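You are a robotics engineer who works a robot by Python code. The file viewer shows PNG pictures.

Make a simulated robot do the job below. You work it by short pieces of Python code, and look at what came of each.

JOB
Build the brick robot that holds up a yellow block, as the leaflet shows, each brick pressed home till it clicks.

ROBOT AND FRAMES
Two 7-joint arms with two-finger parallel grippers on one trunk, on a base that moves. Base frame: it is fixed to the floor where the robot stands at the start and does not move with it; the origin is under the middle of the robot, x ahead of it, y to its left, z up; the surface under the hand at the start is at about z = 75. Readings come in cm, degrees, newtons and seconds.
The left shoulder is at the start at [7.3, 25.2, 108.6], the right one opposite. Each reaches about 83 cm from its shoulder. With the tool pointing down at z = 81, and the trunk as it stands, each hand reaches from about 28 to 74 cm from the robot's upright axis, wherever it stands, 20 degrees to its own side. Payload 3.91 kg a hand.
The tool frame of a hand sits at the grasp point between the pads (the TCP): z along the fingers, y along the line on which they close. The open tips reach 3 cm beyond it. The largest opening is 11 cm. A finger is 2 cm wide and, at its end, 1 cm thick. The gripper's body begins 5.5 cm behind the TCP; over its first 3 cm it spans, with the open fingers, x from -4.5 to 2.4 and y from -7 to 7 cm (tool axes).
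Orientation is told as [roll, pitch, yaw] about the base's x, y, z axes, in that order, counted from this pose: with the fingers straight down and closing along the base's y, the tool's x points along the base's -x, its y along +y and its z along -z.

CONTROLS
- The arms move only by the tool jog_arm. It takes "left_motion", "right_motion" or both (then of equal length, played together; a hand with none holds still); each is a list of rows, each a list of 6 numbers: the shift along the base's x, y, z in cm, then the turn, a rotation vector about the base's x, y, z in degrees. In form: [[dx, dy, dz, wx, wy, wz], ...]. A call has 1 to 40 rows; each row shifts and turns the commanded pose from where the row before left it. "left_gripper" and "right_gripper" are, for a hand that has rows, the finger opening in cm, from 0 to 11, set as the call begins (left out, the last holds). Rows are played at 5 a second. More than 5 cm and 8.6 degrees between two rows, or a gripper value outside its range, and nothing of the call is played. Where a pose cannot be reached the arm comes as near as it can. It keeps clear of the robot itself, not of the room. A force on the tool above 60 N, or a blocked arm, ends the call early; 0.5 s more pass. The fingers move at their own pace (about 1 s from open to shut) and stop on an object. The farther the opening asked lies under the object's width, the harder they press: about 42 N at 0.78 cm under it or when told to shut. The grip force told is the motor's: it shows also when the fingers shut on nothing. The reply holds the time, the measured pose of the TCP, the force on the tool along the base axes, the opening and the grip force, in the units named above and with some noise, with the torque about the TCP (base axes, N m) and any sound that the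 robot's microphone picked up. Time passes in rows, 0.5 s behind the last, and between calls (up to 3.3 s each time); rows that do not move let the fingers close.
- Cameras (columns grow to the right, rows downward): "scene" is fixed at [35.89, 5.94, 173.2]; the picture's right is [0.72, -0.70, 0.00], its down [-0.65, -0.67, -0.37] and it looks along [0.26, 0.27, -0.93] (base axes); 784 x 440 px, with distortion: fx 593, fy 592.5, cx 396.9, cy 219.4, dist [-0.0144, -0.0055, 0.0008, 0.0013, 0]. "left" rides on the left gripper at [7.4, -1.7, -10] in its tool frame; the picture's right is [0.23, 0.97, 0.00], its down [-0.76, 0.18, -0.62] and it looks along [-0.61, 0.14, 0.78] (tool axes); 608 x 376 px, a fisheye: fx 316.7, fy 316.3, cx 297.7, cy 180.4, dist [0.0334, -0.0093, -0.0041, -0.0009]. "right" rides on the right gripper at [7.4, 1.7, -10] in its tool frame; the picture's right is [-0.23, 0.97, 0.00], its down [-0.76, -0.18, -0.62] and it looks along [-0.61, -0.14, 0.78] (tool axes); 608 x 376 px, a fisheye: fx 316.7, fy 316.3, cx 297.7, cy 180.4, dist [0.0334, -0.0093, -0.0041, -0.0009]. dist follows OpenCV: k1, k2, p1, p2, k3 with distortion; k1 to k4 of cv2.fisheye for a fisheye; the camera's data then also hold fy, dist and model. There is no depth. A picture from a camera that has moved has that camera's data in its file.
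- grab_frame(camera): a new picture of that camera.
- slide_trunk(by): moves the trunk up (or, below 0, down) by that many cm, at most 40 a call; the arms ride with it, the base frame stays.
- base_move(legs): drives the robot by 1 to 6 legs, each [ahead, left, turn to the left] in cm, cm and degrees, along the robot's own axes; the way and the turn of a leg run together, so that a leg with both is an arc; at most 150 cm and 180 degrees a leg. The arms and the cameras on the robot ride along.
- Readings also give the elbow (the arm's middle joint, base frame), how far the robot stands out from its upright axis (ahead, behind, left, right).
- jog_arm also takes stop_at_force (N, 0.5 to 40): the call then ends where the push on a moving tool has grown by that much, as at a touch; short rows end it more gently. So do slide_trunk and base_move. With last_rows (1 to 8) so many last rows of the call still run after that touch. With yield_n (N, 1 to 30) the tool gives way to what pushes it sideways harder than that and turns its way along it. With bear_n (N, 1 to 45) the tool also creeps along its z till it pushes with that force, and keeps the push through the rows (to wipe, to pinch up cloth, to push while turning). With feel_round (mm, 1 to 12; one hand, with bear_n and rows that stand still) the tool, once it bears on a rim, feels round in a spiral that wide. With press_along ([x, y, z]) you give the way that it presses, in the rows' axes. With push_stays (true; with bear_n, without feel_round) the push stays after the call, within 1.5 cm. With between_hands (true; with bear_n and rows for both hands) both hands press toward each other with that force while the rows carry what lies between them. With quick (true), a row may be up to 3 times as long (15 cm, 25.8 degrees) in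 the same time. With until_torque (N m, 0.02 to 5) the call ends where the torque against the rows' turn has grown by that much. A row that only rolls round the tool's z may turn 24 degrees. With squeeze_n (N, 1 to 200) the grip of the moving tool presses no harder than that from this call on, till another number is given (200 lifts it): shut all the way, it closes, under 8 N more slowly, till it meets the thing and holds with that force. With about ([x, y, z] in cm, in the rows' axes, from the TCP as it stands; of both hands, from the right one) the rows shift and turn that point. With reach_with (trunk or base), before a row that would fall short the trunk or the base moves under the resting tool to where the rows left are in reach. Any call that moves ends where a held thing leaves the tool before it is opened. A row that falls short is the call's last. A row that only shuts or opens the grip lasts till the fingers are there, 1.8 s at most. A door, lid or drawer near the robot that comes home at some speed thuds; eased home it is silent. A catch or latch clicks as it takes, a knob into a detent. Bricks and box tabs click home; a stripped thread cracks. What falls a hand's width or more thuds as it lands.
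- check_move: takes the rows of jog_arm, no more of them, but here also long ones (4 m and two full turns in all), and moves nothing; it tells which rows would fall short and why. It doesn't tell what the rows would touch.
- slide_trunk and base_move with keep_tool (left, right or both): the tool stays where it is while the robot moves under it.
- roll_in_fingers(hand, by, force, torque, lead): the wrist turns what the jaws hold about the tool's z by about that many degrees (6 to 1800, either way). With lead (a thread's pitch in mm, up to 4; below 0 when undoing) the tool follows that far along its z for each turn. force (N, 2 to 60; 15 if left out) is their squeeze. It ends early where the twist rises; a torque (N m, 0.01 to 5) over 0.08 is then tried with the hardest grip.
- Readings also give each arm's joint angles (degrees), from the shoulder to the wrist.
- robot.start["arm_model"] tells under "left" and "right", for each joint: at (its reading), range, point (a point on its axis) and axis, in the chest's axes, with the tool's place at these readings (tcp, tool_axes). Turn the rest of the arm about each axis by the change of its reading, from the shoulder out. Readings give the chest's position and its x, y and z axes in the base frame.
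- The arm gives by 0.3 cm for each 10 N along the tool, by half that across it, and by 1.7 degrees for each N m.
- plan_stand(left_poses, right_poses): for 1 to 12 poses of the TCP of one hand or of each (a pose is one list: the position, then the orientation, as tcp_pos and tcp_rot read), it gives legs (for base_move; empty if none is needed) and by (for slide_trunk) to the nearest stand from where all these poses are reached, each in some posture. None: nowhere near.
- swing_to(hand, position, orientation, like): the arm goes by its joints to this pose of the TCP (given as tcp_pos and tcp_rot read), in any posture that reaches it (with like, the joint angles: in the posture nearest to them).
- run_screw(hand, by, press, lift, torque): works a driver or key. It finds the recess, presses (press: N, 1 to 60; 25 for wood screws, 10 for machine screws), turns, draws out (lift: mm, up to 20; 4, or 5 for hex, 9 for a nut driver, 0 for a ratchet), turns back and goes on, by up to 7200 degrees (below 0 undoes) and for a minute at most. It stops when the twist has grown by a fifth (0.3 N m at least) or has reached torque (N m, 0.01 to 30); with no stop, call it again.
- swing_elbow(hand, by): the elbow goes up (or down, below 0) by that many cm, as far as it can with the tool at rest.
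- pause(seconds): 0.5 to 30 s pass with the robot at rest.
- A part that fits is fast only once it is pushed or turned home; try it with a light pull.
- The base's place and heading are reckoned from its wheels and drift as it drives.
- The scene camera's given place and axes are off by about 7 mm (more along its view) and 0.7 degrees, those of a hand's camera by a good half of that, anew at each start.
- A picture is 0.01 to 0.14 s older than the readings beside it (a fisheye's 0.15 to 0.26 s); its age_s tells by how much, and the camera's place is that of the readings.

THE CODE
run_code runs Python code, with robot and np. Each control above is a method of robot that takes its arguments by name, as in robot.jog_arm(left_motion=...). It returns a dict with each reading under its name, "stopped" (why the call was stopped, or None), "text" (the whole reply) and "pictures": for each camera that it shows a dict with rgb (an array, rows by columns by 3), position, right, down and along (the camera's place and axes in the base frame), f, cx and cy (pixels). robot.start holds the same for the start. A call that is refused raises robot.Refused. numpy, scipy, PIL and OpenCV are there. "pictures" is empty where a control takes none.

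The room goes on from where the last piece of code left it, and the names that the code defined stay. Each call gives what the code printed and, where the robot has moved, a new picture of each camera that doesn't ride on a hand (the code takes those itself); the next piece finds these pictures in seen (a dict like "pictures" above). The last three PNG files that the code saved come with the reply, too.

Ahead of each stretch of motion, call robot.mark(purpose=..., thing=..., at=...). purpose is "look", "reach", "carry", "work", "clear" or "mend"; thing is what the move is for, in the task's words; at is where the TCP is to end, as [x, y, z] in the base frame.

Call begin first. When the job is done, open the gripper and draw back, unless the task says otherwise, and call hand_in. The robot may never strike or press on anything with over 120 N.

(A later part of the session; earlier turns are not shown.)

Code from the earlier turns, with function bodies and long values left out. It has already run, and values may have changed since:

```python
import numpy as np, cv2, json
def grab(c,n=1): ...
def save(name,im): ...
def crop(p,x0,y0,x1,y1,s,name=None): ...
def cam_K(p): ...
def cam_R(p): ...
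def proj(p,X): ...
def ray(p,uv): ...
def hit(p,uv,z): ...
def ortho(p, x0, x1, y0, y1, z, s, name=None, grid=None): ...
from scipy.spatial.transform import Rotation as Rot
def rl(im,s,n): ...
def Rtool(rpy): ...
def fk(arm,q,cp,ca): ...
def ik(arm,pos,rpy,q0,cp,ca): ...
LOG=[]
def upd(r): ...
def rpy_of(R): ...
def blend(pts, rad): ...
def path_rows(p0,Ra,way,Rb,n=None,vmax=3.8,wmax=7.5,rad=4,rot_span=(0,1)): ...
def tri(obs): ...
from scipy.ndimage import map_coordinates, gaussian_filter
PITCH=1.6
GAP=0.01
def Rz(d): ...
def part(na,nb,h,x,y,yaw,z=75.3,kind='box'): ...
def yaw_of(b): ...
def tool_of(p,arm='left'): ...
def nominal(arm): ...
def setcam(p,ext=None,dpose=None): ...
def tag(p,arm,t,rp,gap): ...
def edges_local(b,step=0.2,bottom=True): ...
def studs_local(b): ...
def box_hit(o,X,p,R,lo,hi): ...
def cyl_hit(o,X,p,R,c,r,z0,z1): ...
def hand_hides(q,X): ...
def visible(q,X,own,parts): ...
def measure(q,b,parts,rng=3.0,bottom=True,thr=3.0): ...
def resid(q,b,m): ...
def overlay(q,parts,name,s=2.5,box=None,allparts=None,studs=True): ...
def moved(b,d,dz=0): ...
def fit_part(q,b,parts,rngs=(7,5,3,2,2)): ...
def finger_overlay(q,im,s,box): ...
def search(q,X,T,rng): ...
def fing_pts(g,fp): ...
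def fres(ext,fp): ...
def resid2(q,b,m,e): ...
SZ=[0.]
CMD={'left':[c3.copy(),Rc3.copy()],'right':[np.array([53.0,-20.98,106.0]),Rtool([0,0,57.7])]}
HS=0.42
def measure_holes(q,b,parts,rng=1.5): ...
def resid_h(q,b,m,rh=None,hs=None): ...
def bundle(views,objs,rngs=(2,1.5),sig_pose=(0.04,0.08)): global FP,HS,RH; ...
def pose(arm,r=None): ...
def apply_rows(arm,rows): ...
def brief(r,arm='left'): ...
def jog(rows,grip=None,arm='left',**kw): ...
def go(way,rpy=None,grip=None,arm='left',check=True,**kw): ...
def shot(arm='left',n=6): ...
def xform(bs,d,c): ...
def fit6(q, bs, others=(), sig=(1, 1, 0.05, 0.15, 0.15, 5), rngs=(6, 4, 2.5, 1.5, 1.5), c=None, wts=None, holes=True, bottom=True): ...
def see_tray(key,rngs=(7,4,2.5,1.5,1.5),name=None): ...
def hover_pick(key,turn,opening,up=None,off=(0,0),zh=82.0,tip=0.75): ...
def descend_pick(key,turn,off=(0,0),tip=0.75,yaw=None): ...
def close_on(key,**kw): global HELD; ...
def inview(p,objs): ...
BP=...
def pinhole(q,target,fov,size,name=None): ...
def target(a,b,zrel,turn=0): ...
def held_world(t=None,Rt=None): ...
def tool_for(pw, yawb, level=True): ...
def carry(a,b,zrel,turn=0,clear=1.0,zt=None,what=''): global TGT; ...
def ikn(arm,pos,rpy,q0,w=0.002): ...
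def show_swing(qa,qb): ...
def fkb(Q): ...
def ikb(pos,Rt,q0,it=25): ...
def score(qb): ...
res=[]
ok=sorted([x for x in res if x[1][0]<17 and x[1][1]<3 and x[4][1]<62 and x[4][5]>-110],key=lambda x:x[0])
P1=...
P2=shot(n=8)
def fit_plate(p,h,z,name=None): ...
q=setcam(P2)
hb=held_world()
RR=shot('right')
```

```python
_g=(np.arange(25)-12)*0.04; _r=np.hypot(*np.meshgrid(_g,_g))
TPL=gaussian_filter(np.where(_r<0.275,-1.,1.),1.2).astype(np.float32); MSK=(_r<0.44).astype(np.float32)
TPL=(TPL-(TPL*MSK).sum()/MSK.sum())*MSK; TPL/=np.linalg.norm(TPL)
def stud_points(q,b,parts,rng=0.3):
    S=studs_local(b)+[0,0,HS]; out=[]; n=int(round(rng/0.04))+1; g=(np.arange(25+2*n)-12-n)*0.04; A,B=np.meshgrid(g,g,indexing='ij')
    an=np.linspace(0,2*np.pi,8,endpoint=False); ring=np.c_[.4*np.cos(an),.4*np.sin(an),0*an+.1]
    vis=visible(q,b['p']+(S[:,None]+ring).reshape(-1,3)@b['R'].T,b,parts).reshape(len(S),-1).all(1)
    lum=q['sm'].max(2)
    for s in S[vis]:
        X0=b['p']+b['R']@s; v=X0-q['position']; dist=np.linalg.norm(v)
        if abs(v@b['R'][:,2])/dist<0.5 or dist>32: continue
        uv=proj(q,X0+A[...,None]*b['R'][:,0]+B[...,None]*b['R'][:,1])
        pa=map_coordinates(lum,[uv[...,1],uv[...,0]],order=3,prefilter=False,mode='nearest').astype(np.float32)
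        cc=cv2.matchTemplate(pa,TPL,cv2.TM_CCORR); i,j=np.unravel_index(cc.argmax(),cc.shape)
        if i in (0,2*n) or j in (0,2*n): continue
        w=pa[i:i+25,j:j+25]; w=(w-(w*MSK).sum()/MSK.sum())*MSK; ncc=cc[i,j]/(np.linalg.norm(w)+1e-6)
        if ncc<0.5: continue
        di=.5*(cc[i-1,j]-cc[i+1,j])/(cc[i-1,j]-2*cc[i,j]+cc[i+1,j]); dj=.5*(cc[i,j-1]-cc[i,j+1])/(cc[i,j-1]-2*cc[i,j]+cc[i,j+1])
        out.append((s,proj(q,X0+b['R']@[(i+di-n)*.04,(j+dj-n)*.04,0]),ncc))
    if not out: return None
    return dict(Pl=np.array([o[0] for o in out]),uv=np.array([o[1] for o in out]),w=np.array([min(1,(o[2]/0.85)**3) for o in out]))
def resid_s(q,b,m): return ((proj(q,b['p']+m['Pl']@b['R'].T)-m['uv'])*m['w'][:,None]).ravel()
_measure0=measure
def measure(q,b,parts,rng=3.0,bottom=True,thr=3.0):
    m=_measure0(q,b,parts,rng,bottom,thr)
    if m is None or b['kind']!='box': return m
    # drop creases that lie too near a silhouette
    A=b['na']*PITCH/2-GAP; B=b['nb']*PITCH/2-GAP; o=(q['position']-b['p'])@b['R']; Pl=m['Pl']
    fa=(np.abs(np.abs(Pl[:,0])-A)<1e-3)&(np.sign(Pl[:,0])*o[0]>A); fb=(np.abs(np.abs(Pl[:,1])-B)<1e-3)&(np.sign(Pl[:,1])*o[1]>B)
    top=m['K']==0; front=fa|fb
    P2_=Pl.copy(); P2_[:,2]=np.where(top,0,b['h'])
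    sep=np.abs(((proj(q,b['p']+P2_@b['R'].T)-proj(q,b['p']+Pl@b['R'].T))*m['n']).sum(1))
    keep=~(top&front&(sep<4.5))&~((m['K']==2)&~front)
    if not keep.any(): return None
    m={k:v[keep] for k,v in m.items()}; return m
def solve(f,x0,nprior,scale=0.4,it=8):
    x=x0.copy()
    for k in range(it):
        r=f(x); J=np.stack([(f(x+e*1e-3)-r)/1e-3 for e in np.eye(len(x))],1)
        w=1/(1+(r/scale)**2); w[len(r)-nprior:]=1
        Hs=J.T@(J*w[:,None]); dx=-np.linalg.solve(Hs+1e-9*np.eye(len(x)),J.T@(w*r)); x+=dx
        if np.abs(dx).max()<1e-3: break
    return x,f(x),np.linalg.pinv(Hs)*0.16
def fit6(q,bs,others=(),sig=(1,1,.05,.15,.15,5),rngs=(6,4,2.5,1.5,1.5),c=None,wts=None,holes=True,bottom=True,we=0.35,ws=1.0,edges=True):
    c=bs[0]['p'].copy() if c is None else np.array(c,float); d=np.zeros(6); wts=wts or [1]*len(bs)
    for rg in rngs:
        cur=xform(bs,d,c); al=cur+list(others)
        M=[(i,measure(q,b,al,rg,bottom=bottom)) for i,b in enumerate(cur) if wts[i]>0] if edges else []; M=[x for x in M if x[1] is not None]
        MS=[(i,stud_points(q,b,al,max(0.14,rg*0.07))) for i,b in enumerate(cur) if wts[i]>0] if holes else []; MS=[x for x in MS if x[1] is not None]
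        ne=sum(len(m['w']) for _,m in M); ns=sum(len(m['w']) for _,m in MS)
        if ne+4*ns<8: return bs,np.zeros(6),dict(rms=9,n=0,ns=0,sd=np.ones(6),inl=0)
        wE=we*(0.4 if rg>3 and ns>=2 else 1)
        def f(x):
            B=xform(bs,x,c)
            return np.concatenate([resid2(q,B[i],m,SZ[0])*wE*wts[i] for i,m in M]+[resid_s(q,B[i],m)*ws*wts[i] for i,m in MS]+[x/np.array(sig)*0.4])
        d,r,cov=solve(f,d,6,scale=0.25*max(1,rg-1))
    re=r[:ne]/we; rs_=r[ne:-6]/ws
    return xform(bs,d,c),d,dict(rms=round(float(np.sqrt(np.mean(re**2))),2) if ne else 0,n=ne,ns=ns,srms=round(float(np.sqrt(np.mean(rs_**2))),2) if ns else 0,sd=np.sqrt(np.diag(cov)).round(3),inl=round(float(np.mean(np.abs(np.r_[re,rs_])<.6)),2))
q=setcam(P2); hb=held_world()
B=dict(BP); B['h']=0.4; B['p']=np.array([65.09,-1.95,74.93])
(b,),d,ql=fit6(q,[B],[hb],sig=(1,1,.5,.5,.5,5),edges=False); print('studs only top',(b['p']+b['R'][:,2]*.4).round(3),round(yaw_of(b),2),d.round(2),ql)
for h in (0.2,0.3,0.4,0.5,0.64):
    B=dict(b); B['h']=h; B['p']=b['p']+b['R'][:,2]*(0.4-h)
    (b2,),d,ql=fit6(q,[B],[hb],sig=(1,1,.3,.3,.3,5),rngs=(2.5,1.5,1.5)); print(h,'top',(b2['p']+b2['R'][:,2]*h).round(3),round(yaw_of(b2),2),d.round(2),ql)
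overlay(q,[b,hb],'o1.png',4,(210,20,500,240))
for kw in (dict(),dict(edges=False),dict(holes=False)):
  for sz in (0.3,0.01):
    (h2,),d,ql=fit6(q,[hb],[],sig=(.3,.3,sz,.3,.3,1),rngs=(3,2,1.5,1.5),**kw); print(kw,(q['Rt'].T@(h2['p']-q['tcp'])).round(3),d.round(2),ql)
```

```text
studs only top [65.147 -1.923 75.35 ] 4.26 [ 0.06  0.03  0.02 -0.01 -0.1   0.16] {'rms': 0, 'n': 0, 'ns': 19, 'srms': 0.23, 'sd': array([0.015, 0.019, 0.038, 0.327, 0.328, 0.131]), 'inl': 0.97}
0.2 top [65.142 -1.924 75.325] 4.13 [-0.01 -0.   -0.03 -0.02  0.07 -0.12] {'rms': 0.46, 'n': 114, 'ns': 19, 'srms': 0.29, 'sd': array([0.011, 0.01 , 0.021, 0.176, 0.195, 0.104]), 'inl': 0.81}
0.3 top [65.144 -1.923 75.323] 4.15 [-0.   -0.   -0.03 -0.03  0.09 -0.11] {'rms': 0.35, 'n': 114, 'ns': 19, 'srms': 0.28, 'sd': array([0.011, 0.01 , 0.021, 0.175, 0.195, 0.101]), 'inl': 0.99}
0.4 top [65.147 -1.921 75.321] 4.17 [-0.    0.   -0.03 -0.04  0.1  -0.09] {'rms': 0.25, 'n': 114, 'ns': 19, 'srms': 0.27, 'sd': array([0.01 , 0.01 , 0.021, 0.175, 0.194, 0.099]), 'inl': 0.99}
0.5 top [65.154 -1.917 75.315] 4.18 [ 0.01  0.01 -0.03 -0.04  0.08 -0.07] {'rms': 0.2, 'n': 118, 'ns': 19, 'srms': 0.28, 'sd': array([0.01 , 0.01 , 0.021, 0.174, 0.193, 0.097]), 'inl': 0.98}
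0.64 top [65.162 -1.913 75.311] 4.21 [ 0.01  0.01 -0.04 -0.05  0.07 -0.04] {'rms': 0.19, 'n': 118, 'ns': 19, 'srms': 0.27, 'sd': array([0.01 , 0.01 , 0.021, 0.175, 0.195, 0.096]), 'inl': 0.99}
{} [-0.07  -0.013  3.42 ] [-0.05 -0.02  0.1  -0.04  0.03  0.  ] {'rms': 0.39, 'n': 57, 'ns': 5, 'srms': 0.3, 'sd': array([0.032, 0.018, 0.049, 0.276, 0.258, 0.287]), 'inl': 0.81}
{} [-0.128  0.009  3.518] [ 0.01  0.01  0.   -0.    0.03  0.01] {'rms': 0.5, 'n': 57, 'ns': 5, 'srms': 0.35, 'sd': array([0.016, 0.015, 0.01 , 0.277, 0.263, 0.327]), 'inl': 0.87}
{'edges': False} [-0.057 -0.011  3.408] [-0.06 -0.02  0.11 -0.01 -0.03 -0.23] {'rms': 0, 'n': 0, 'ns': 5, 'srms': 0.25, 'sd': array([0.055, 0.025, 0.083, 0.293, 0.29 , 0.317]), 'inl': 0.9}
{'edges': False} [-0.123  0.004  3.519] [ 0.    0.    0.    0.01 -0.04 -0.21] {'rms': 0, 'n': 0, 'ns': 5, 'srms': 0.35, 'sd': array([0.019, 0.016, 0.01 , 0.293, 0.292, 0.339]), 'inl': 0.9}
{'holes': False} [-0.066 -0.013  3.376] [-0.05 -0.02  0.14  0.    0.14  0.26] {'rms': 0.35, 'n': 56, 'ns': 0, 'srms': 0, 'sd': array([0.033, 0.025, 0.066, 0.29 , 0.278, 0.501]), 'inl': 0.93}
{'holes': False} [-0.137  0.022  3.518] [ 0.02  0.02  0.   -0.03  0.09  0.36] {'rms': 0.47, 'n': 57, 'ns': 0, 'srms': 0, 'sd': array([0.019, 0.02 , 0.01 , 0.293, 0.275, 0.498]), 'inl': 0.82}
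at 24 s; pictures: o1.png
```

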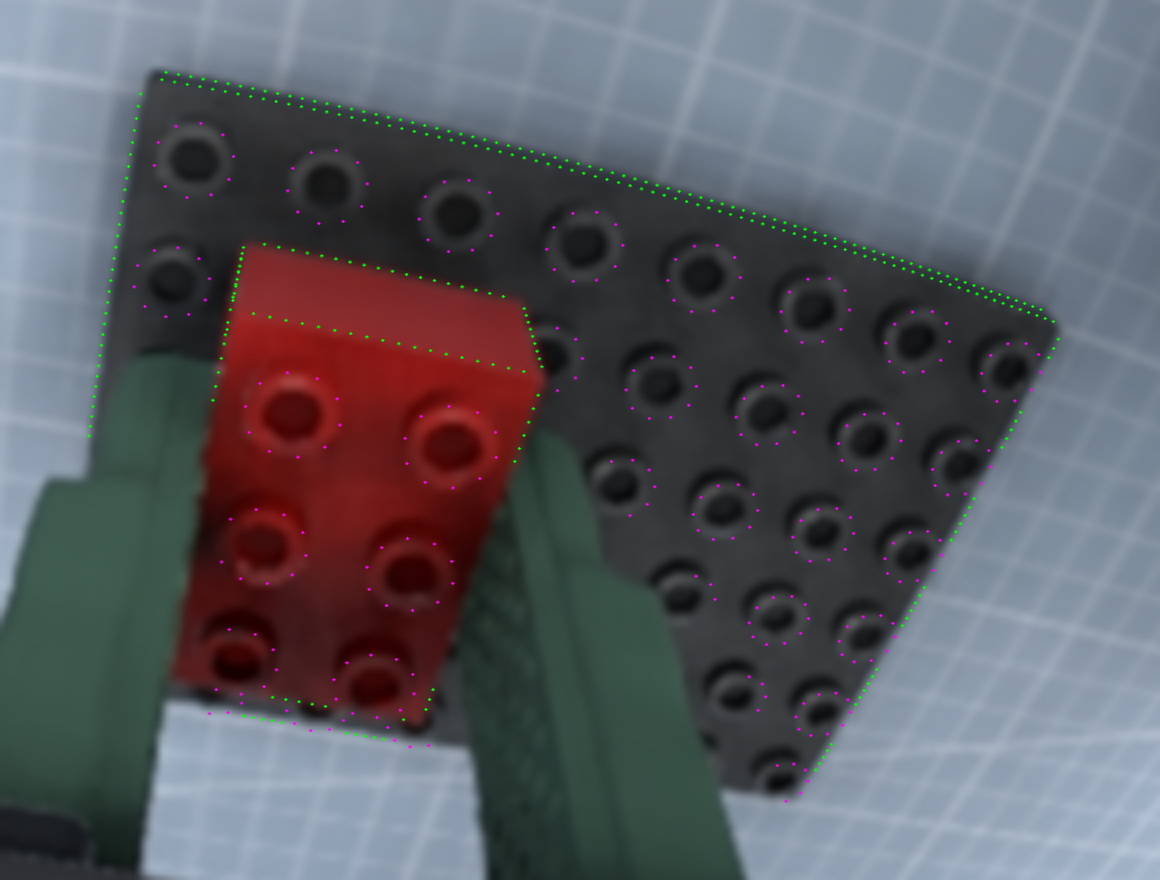

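```python
BP=dict(BP); BP['h']=0.64; BP['p']=np.array([65.16,-1.915,75.315-0.64]); BP['R']=Rz(4.2); MODEL=[BP]
HELD['p']=np.array([-0.08,-0.01,3.44])
def level(bs,c=None):
    # take the tilt out, keeping point c in place
    c=bs[0]['p'] if c is None else c; R=Rz(yaw_of(bs[0]))@bs[0]['R'].T
    return xform(bs,np.r_[0,0,0,Rot.from_matrix(R).as_rotvec(degrees=True)],c)
def look_place(rngs=(5,3,2,1.5,1.5),refit_held=True,name='o1.png',box=(170,0,500,250),sigm=(.5,.5,.15,.25,.25,1.5),sigh=(.2,.1,.04,.3,.3,.7)):
    global MODEL,HELD
    p=shot(n=6); q=setcam(p); hb=held_world(); pw,Rw=target(*TGT)
    M,d,ql=fit6(q,MODEL,[hb],sig=sigm,rngs=rngs,c=pw); print(' model d',d.round(2),ql)
    MODEL=level(M,pw+d[:3])
    if refit_held:
        (hb,),dh,qh=fit6(q,[hb],M,sig=sigh,rngs=(3,2,1.5,1.5))
        if qh['n']+4*qh['ns']>=16: HELD['p']=q['Rt'].T@(hb['p']-q['tcp']); HELD['R']=q['Rt'].T@hb['R']
        print(' held',HELD['p'].round(3),'d',dh.round(2),qh)
    pw,Rw=target(*TGT); e=pw-hb['p']; ey=(yaw_of(dict(R=Rw))-yaw_of(hb)+180)%360-180
    print(' to go',e.round(3),'yaw',round(ey,2),'| plate',MODEL[0]['p'].round(2),round(yaw_of(MODEL[0]),2))
    if name: overlay(q,M+[hb],name,4,box)
    return e,ey,ql,p
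pw,Rw=target(*TGT); t,yaw=tool_for(pw,yaw_of(dict(R=Rw)))
go([t+[0,0,HS+0.15]],[0,0,yaw],vmax=0.5)
e,ey,ql,P3=look_place()
```

```text
t=25.5 stop=None pos=[64.49, -5.01, 79.34] (cmd [64.52 -5.16 79.34]) rot=[-0.1, -0.1, 4.3] F=[0.6, 0.2, 0.3] T=[0.03, -0.04, -0.04] gap=3.06 grip=42.1 
 model d [ 0.05 -0.15  0.07 -0.04  0.02  0.08] {'rms': 0.2, 'n': 115, 'ns': 19, 'srms': 0.33, 'sd': array([0.011, 0.008, 0.023, 0.153, 0.172, 0.089]), 'inl': 0.97}
 held [-0.073 -0.016  3.426] d [-0.01 -0.01  0.01 -0.05 -0.06 -0.08] {'rms': 0.3, 'n': 59, 'ns': 5, 'srms': 0.35, 'sd': array([0.023, 0.016, 0.031, 0.274, 0.255, 0.304]), 'inl': 0.91}
 to go [ 0.059 -0.143 -0.535] yaw 0.16 | plate [65.21 -2.06 74.74] 4.28
at 26 s; pictures: scene, o1.png
```

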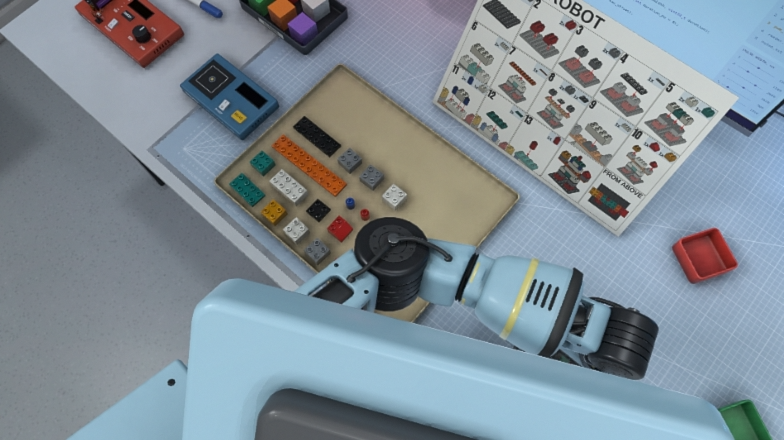

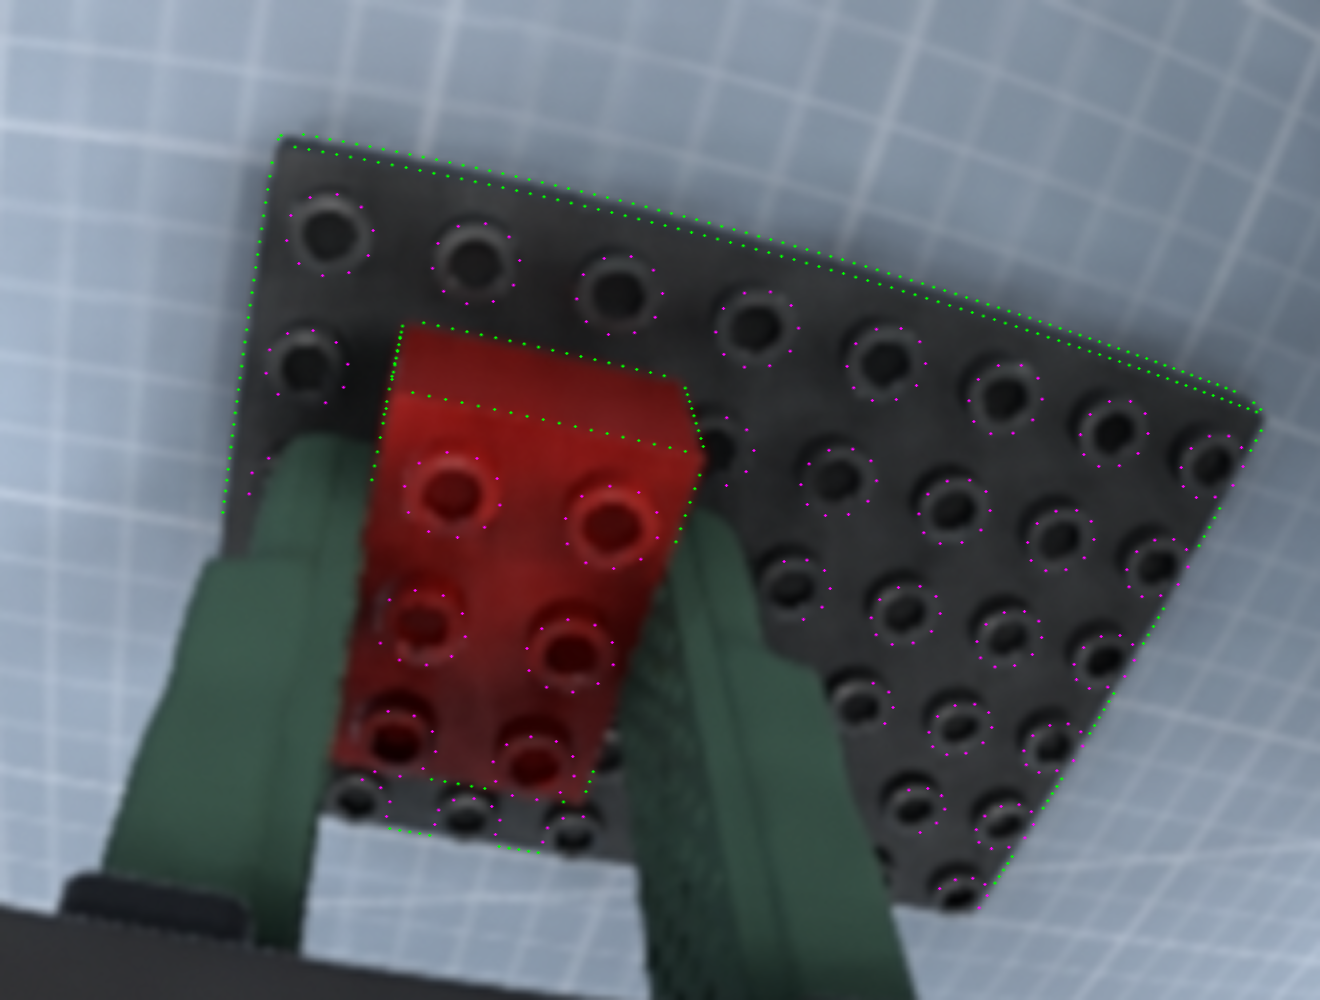

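```python
pw,Rw=target(*TGT)
robot.mark(purpose='work',thing='press the right foot home',at=(CMD['left'][0]+e).round(1).tolist())
rows=[[e[0],e[1],0,0,0,ey],[0,0,-.05,0,0,0]]+[[0,0,-0.1,0,0,0]]*6
r=jog(rows,stop_at_force=4); print(r['text'])
e,ey,ql,P4=look_place(rngs=(4,2.5,1.5,1.5))
```

```text
t=27.1 stop=stopped in row 5 (left hand): the force on the tool changed by as much as was asked; the commanded pose now lies on the row's line, as far along as the tool got pos=[64.45, -5.2, 79.23] (cmd [64.45 -5.2  79.23]) rot=[-0.2, 0.0, 4.7] F=[0.0, 0.3, 1.2] T=[-0.01, 0.01, 0.03] gap=3.06 grip=41.6 {'stopped in row 5 (left hand)': "the force on the tool changed by as much as was asked; the commanded pose now lies on the row's line, as far along as the tool got"}
time: 27.1
left_tcp_pos: [64.45, -5.2, 79.23]
left_tcp_rot: [-0.2, 0.0, 4.7]
left_ft_force: [0.0, 0.3, 1.2]
left_torque: [-0.01, 0.01, 0.03]
left_finger_gap: 3.06
left_grip_force: 41.6
left_joint angles: [101.9, 6.1, -81.4, 77.6, 70.3, -92.0, 74.6]
left_elbow: [51.33, 22.67, 98.08]
right_tcp_pos: [52.97, -20.98, 106.02]
right_tcp_rot: [0.0, 0.1, 57.6]
right_ft_force: [0.2, -0.2, -0.2]
right_torque: [0.02, -0.01, 0.02]
right_finger_gap: 11.03
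right_grip_force: 0.1
right_joint angles: [134.3, 43.5, -75.2, 118.1, -69.3, 106.1, -158.9]
right_elbow: [44.44, -48.97, 115.43]
left joints allow a turn about the tool's z of: [250.0, -110.0]
trunk travel left (down, up): [-35.0, 16.5]
robot x, y, heading: [12.24, -2.81, -0.2]
stands out: [57.2, 30.6, 32.5, 53.0]
chest position: [17.73, -2.94, 109.64]
chest axes: [[0.8593, -0.0029, -0.5114], [0.0034, 1.0, 0.0], [0.5114, -0.0017, 0.8593]]
stopped in row 5 (left hand): the force on the tool changed by as much as was asked; the commanded pose now lies on the row's line, as far along as the tool got
 model d [-0.11  0.07 -0.01 -0.03 -0.02 -0.38] {'rms': 0.21, 'n': 115, 'ns': 19, 'srms': 0.27, 'sd': array([0.011, 0.009, 0.024, 0.158, 0.172, 0.098]), 'inl': 0.99}
 held [-0.071 -0.016  3.415] d [-0.   -0.    0.01 -0.07 -0.08  0.04] {'rms': 0.34, 'n': 58, 'ns': 5, 'srms': 0.35, 'sd': array([0.023, 0.015, 0.031, 0.273, 0.256, 0.273]), 'inl': 0.88}
 to go [ 0.021 -0.032 -0.446] yaw -0.42 | plate [65.12 -2.   74.73] 3.9
at 27 s; pictures: scene, o1.png
```

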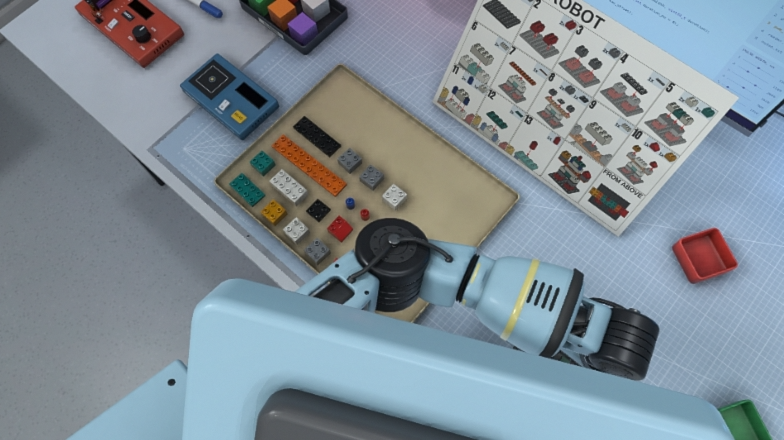

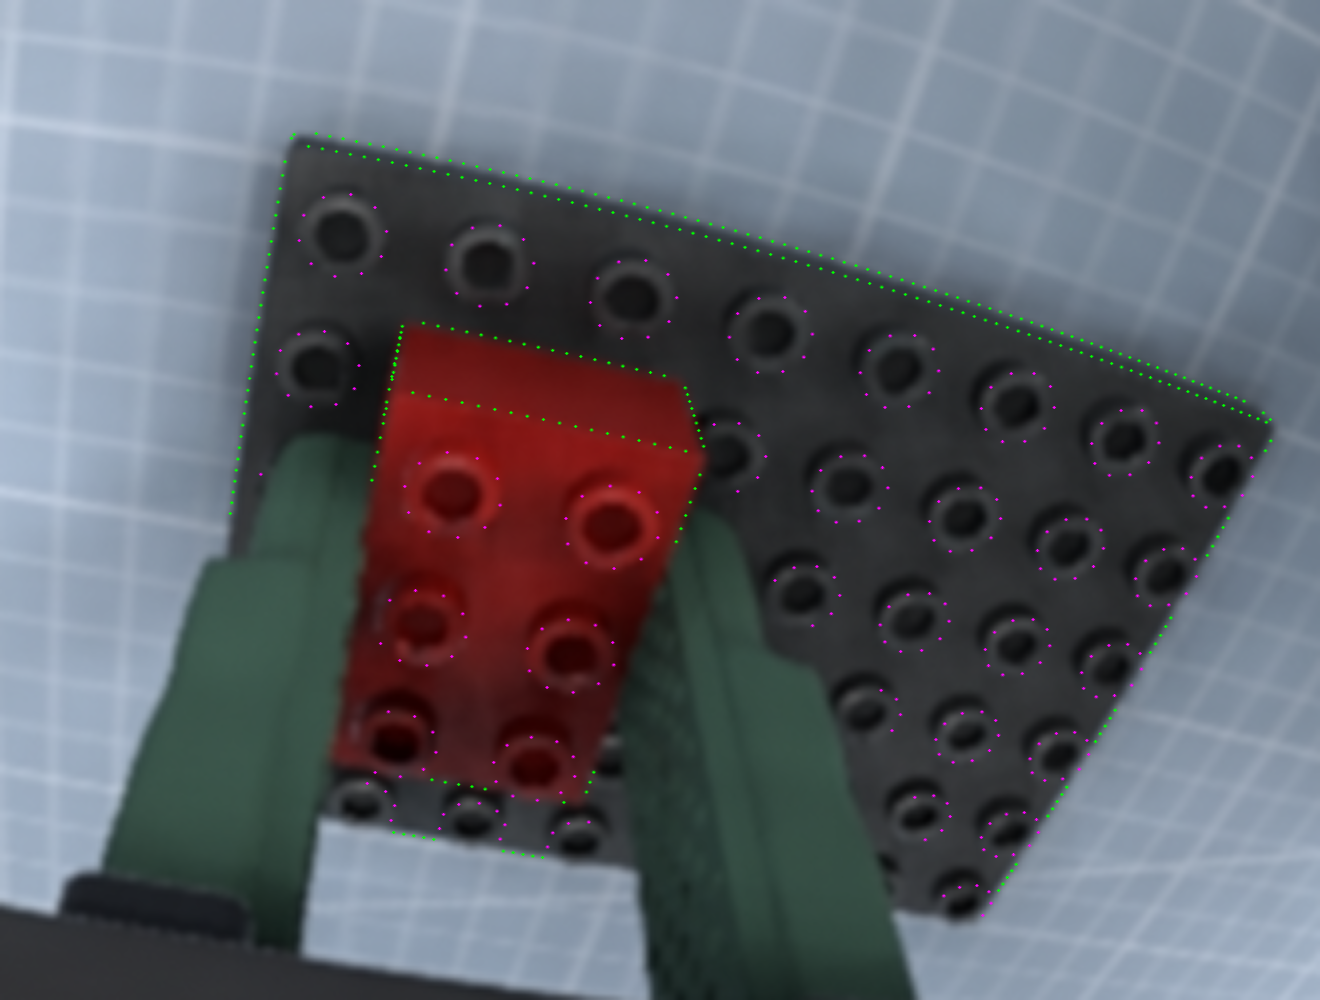

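```python
def brief(r,arm='left'):
    ex={k:v for k,v in r.items() if k not in robot.start and 'joints allow' not in k and not k.startswith('stopped') and 'right_mean' not in k}
    print(f"t={r.get('time')} stop={(r.get('stopped') or '')[:110]} pos={r[arm+'_tcp_pos']} (cmd {CMD[arm][0].round(2)}) rot={r[arm+'_tcp_rot']} F={r[arm+'_ft_force']} T={r[arm+'_torque']} gap={r[arm+'_finger_gap']} grip={r[arm+'_grip_force']}",ex if ex else '')
    LOG.append((r,CMD[arm][0].copy(),CMD[arm][1].copy(),arm))
def clicked(r): return 'click' in r['text'].lower()
r=jog([[e[0],e[1],-0.1,0,0,-0.3]]+[[0,0,-0.1,0,0,0]]*3)
for i in range(4):
    if clicked(r) or r['left_ft_force'][2]>32: break
    r=jog([[0,0,-0.1,0,0,0]]*3)
print(r['text'])
p=shot(); q=setcam(p); q=setcam(dict(p,tcp=p['read'][0],Rt=p['read'][1])); overlay(q,MODEL+[held_world(*p['read'])],'o1.png',4,(170,0,500,250));
```

```text
t=27.9 stop= pos=[64.53, -5.27, 79.33] (cmd [64.47 -5.23 78.83]) rot=[-0.2, 0.0, 4.0] F=[-1.1, 0.8, 6.5] T=[0.02, 0.04, 0.0] gap=3.06 grip=42.1 
t=28.7 stop= pos=[64.53, -5.27, 79.3] (cmd [64.47 -5.23 78.53]) rot=[-0.2, -0.1, 4.0] F=[-0.6, 2.6, 12.7] T=[0.12, 0.06, -0.01] gap=3.06 grip=41.8 
t=29.4 stop= pos=[64.53, -5.26, 79.06] (cmd [64.47 -5.23 78.23]) rot=[-0.2, -0.1, 4.0] F=[-1.7, 1.8, 16.2] T=[0.07, 0.05, 0.03] gap=3.06 grip=42.0 
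t=30.2 stop= pos=[64.53, -5.26, 79.0] (cmd [64.47 -5.23 77.93]) rot=[-0.1, 0.0, 4.0] F=[-2.9, 1.7, 20.7] T=[0.18, 0.17, 0.01] gap=3.06 grip=42.4 
t=31.0 stop= pos=[64.53, -5.27, 79.0] (cmd [64.47 -5.23 77.63]) rot=[-0.1, 0.0, 4.0] F=[-2.8, 4.5, 26.8] T=[0.19, 0.23, 0.01] gap=3.06 grip=41.8 
time: 31.0
left_tcp_pos: [64.53, -5.27, 79.0]
left_tcp_rot: [-0.1, 0.0, 4.0]
left_ft_force: [-2.8, 4.5, 26.8]
left_torque: [0.19, 0.23, 0.01]
left_finger_gap: 3.06
left_grip_force: 41.8
left_joint angles: [101.6, 5.6, -81.4, 76.7, 69.9, -91.7, 73.6]
left_elbow: [51.59, 22.07, 97.81]
right_tcp_pos: [52.91, -20.88, 105.95]
right_tcp_rot: [-0.1, 0.1, 57.6]
right_ft_force: [0.5, 0.7, 0.4]
right_torque: [-0.02, 0.04, 0.0]
right_finger_gap: 11.03
right_grip_force: 0.1
right_joint angles: [134.3, 43.5, -75.2, 118.1, -69.3, 106.0, -158.9]
right_elbow: [44.58, -48.91, 115.28]
left joints allow a turn about the tool's z of: [240.0, -120.0]
trunk travel left (down, up): [-35.0, 16.5]
robot x, y, heading: [12.24, -2.81, -0.2]
stands out: [57.2, 30.7, 32.2, 53.0]
chest position: [17.7, -2.87, 109.59]
chest axes: [[0.8602, -0.0029, -0.5099], [0.0032, 1.0, -0.0003], [0.5099, -0.0014, 0.8602]]
at 31 s; pictures: scene, o1.png
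```

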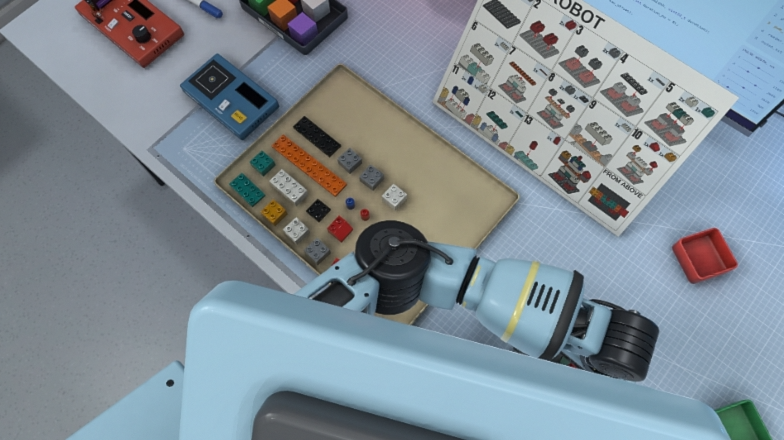

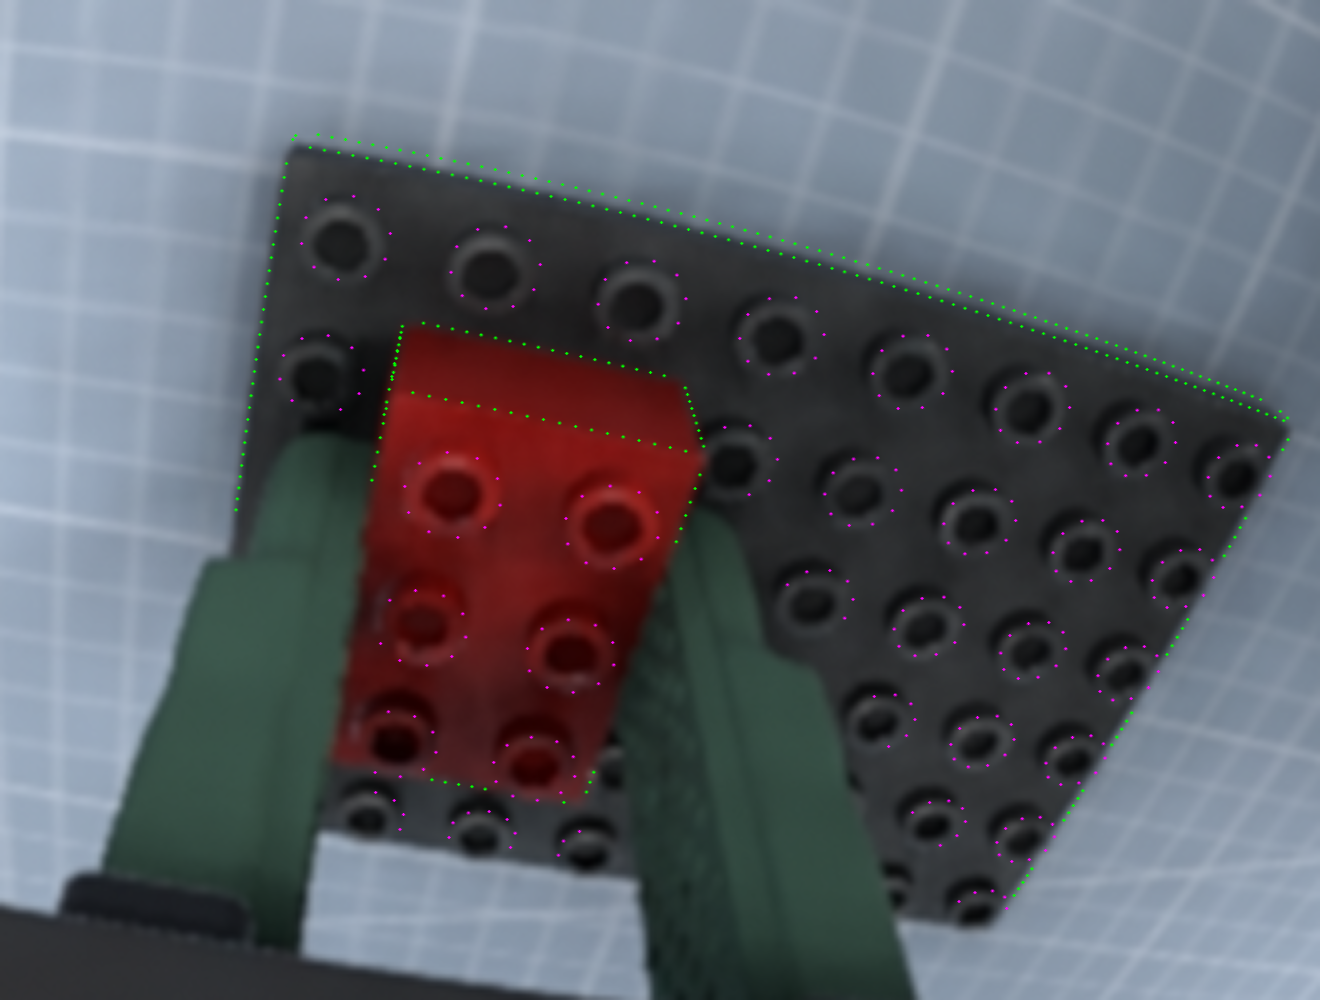

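```python
p=shot(); p['tcp'],p['Rt']=p['read']; q=setcam(p); hb=held_world(*p['read']); pw,Rw=target(*TGT)
M,d,ql=fit6(q,MODEL,[hb],sig=(.5,.5,.3,.3,.3,1.5),rngs=(4,2.5,1.5,1.5),c=pw); print(d.round(2),ql)
(h2,),dh,qh=fit6(q,[hb],M,sig=(.2,.1,.1,.3,.3,.7),rngs=(3,2,1.5,1.5)); print(dh.round(2),qh)
B=M[0]; print('brick in plate frame',(B['R'].T@(h2['p']-B['p'])-[0,0,B['h']]).round(3), 'tips above plate',(B['R'].T@(q['tcp']+q['Rt']@[0,0,3]-B['p'])-[0,0,B['h']]).round(3))
RR=shot('right',12); crop(RR,280,120,360,190,14,'r1.png');
```

```text
[ 0.07 -0.02  0.04 -0.18 -0.02  0.09] {'rms': 0.2, 'n': 109, 'ns': 18, 'srms': 0.32, 'sd': array([0.011, 0.008, 0.027, 0.175, 0.221, 0.091]), 'inl': 0.97}
[ 0.    0.    0.   -0.06 -0.06  0.  ] {'rms': 0.3, 'n': 57, 'ns': 5, 'srms': 0.33, 'sd': array([0.029, 0.017, 0.046, 0.273, 0.26 , 0.268]), 'inl': 0.93}
brick in plate frame [-0.813 -3.226  0.173] tips above plate [-0.884 -3.211  0.586]
at 31 s; pictures: r1.png
```

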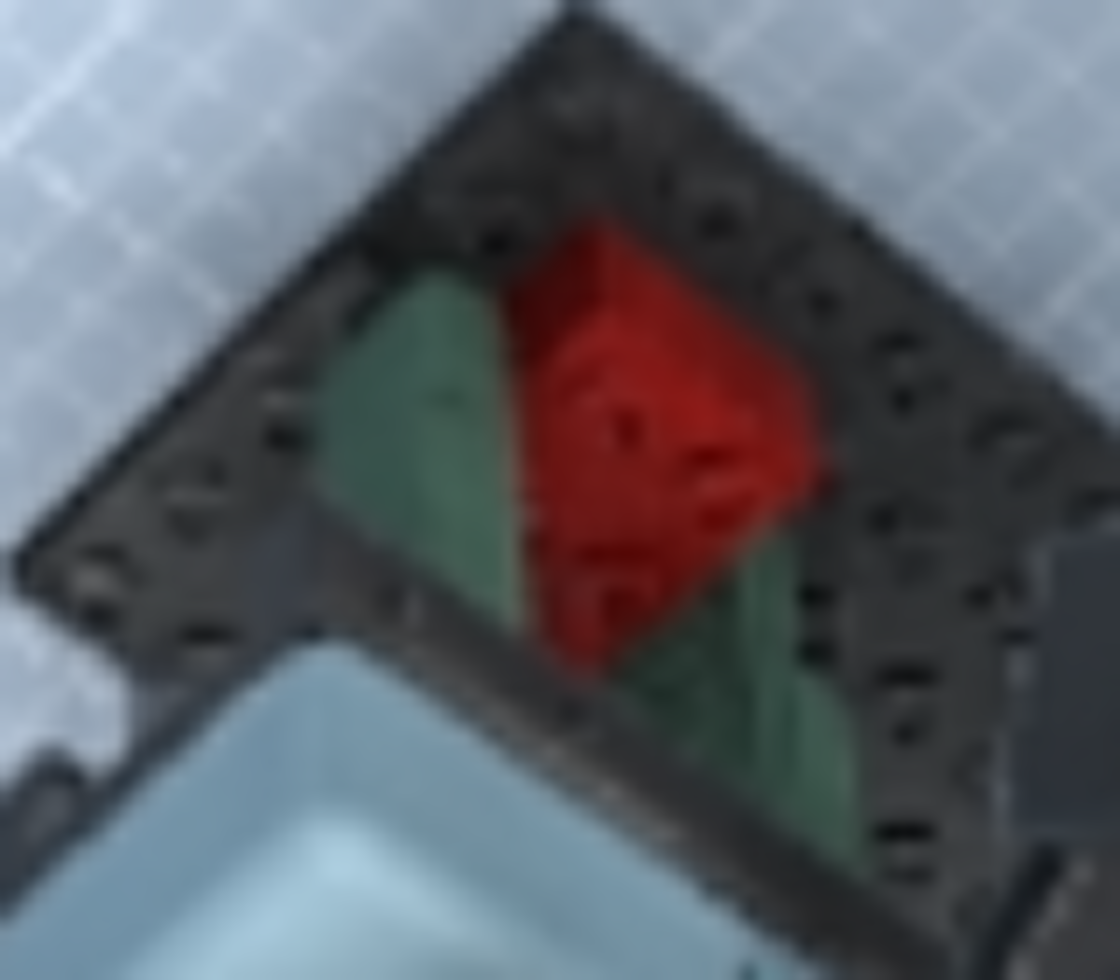

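```python
robot.mark(purpose='mend',thing='right foot: grip higher and press home',at=[64.5,-5.25,79.35])
jog([[0.02,-0.01,0.65,0,0,0]]*2)
jog([[0,0,0,0,0,0],[0,0,0.3,0,0,0],[0,0,0.3,0,0,0]],grip=3.7)
jog([[0]*6],grip=0)
r=jog([[0,0,-0.2,0,0,0]]*4)
for i in range(4):
    if clicked(r) or r['left_ft_force'][2]>36: break
    r=jog([[0,0,-0.1,0,0,0]]*3)
print(r['text'][-300:])
def seat_check(name='o1.png'):
    p=shot(); p['tcp'],p['Rt']=p['read']; q=setcam(p); pw,Rw=target(*TGT); hb=dict(HELD); hb['p']=pw; hb['R']=Rw
    M,d,ql=fit6(q,MODEL,[hb],sig=(.5,.5,.3,.3,.3,1.5),rngs=(4,2.5,1.5,1.5),c=pw)
    (hb,)=xform([hb],d,pw)
    (h2,),dh,qh=fit6(q,[hb],M,sig=(.02,.02,.3,.3,.3,.3),rngs=(4,2.5,1.5,1.5)); B=M[0]
    print(' model',d.round(2),ql,'\n seat',dh.round(2),qh,'\n tips',(B['R'].T@(q['tcp']+q['Rt']@[0,0,3]-B['p'])-[0,0,B['h']]).round(3))
    overlay(q,M+[hb],name,4,(170,0,500,250)); return M
seat_check();
```

```text
t=31.7 stop= pos=[64.63, -5.22, 79.11] (cmd [64.51 -5.25 78.93]) rot=[-0.1, 0.0, 4.0] F=[0.0, -0.6, 2.0] T=[0.06, 0.06, 0.02] gap=3.06 grip=42.0 
t=32.9 stop= pos=[64.64, -5.35, 79.49] (cmd [64.51 -5.25 79.53]) rot=[0.0, -0.1, 4.2] F=[0.0, -0.4, 0.2] T=[0.02, -0.03, -0.02] gap=3.65 grip=0.1 
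t=33.5 stop= pos=[64.65, -5.35, 79.51] (cmd [64.51 -5.25 79.53]) rot=[0.0, -0.1, 4.2] F=[0.0, 0.6, 0.2] T=[-0.01, 0.0, -0.03] gap=3.02 grip=41.9 {'left_mean force': [-0.05, 0.26, -0.06]}
t=34.6 stop= pos=[64.55, -5.28, 79.56] (cmd [64.51 -5.25 78.73]) rot=[0.1, -0.4, 4.2] F=[-0.6, 3.5, 13.4] T=[0.13, -0.04, 0.02] gap=3.02 grip=42.4 {'heard': 'click'}
 the tool's z of: [240.0, -120.0]
trunk travel left (down, up): [-35.0, 16.5]
robot x, y, heading: [12.24, -2.81, -0.2]
stands out: [57.2, 30.7, 32.3, 53.0]
chest position: [17.65, -2.81, 109.52]
chest axes: [[0.8598, -0.0029, -0.5107], [0.0032, 1.0, -0.0003], [0.5107, -0.0014, 0.8598]]
heard: click
 model [ 0.13 -0.01  0.05 -0.01 -0.1   0.24] {'rms': 0.21, 'n': 116, 'ns': 22, 'srms': 0.3, 'sd': array([0.011, 0.008, 0.024, 0.163, 0.184, 0.088]), 'inl': 0.97} 
 seat [-0.   -0.02  0.15  0.1  -0.15 -0.03] {'rms': 0.26, 'n': 59, 'ns': 5, 'srms': 0.48, 'sd': array([0.017, 0.012, 0.032, 0.254, 0.255, 0.219]), 'inl': 0.93} 
 tips [-0.903 -3.211  1.146]
at 35 s; pictures: scene, o1.png
```

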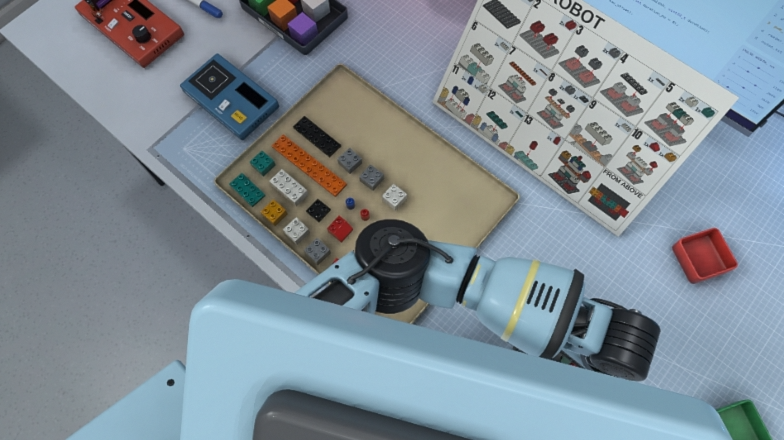

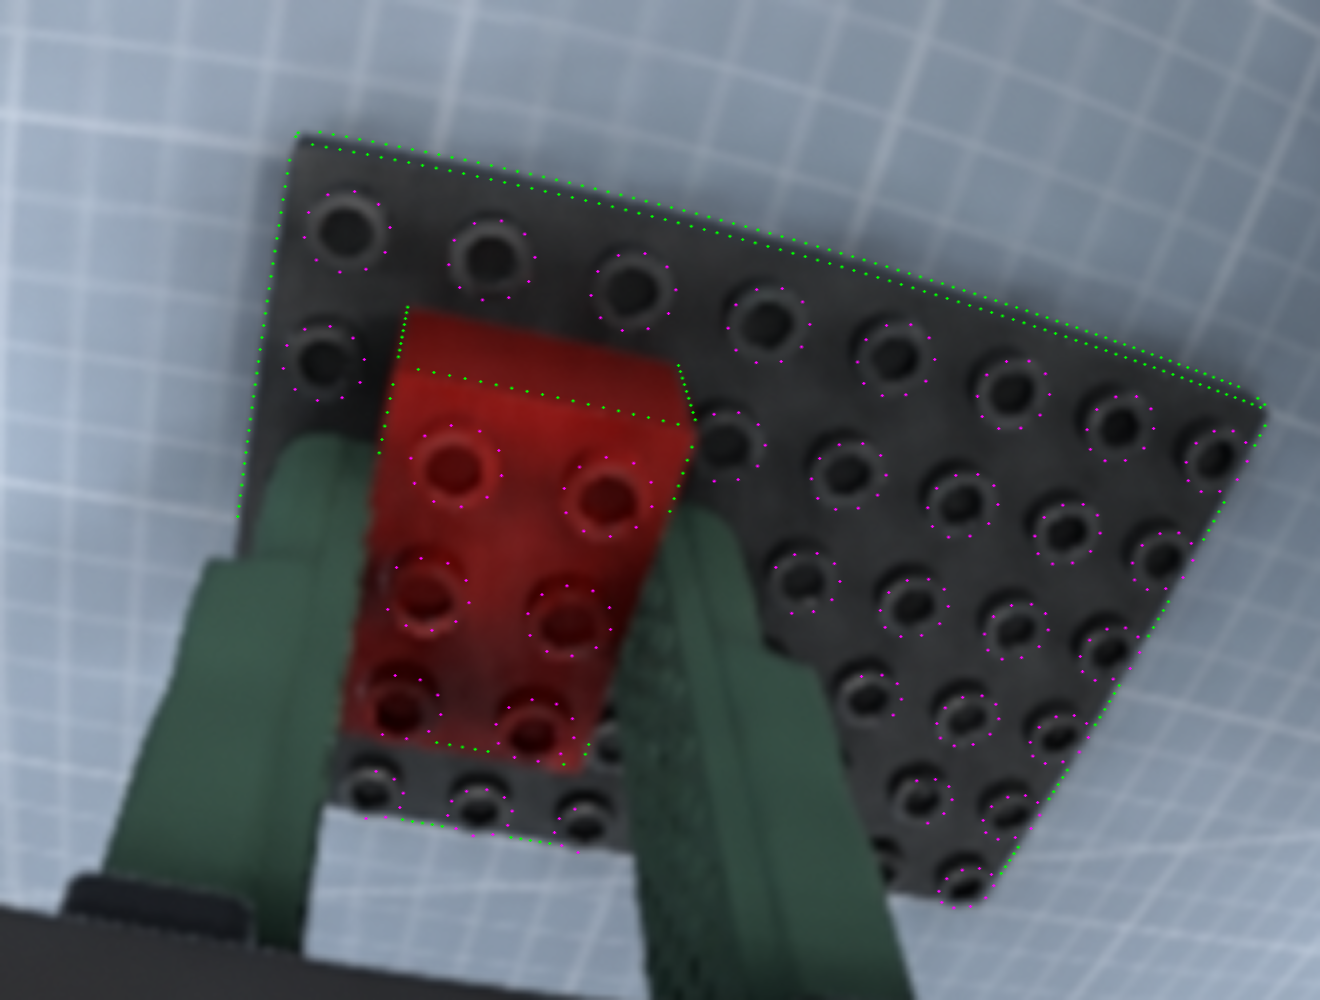

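```python
seat_check(None)
r=jog([[0,0,-0.15,0,0,0]]*4+[[0]*6]*2)
seat_check();
```

```text
model [ 0.13 -0.01  0.05 -0.01 -0.1   0.24] {'rms': 0.22, 'n': 116, 'ns': 22, 'srms': 0.3, 'sd': array([0.011, 0.008, 0.024, 0.163, 0.184, 0.088]), 'inl': 0.97} 
 seat [-0.   -0.02  0.15  0.1  -0.15 -0.03] {'rms': 0.27, 'n': 59, 'ns': 5, 'srms': 0.48, 'sd': array([0.017, 0.012, 0.032, 0.254, 0.253, 0.218]), 'inl': 0.91} 
 tips [-0.902 -3.211  1.146]
t=35.9 stop= pos=[64.56, -5.28, 79.55] (cmd [64.51 -5.25 78.13]) rot=[0.0, -0.3, 4.2] F=[-2.4, 3.6, 24.7] T=[0.18, 0.1, 0.01] gap=3.02 grip=41.2 {'left_mean force': [-2.24, 3.6, 23.56]}
 model [ 0.13 -0.02  0.17 -0.07 -0.09  0.25] {'rms': 0.23, 'n': 116, 'ns': 22, 'srms': 0.3, 'sd': array([0.011, 0.008, 0.024, 0.165, 0.181, 0.089]), 'inl': 0.97} 
 seat [-0.   -0.01  0.01  0.1  -0.12  0.01] {'rms': 0.27, 'n': 38, 'ns': 5, 'srms': 0.39, 'sd': array([0.017, 0.012, 0.035, 0.257, 0.253, 0.228]), 'inl': 0.96} 
 tips [-0.9   -3.213  1.008]
at 36 s; pictures: scene, o1.png
```

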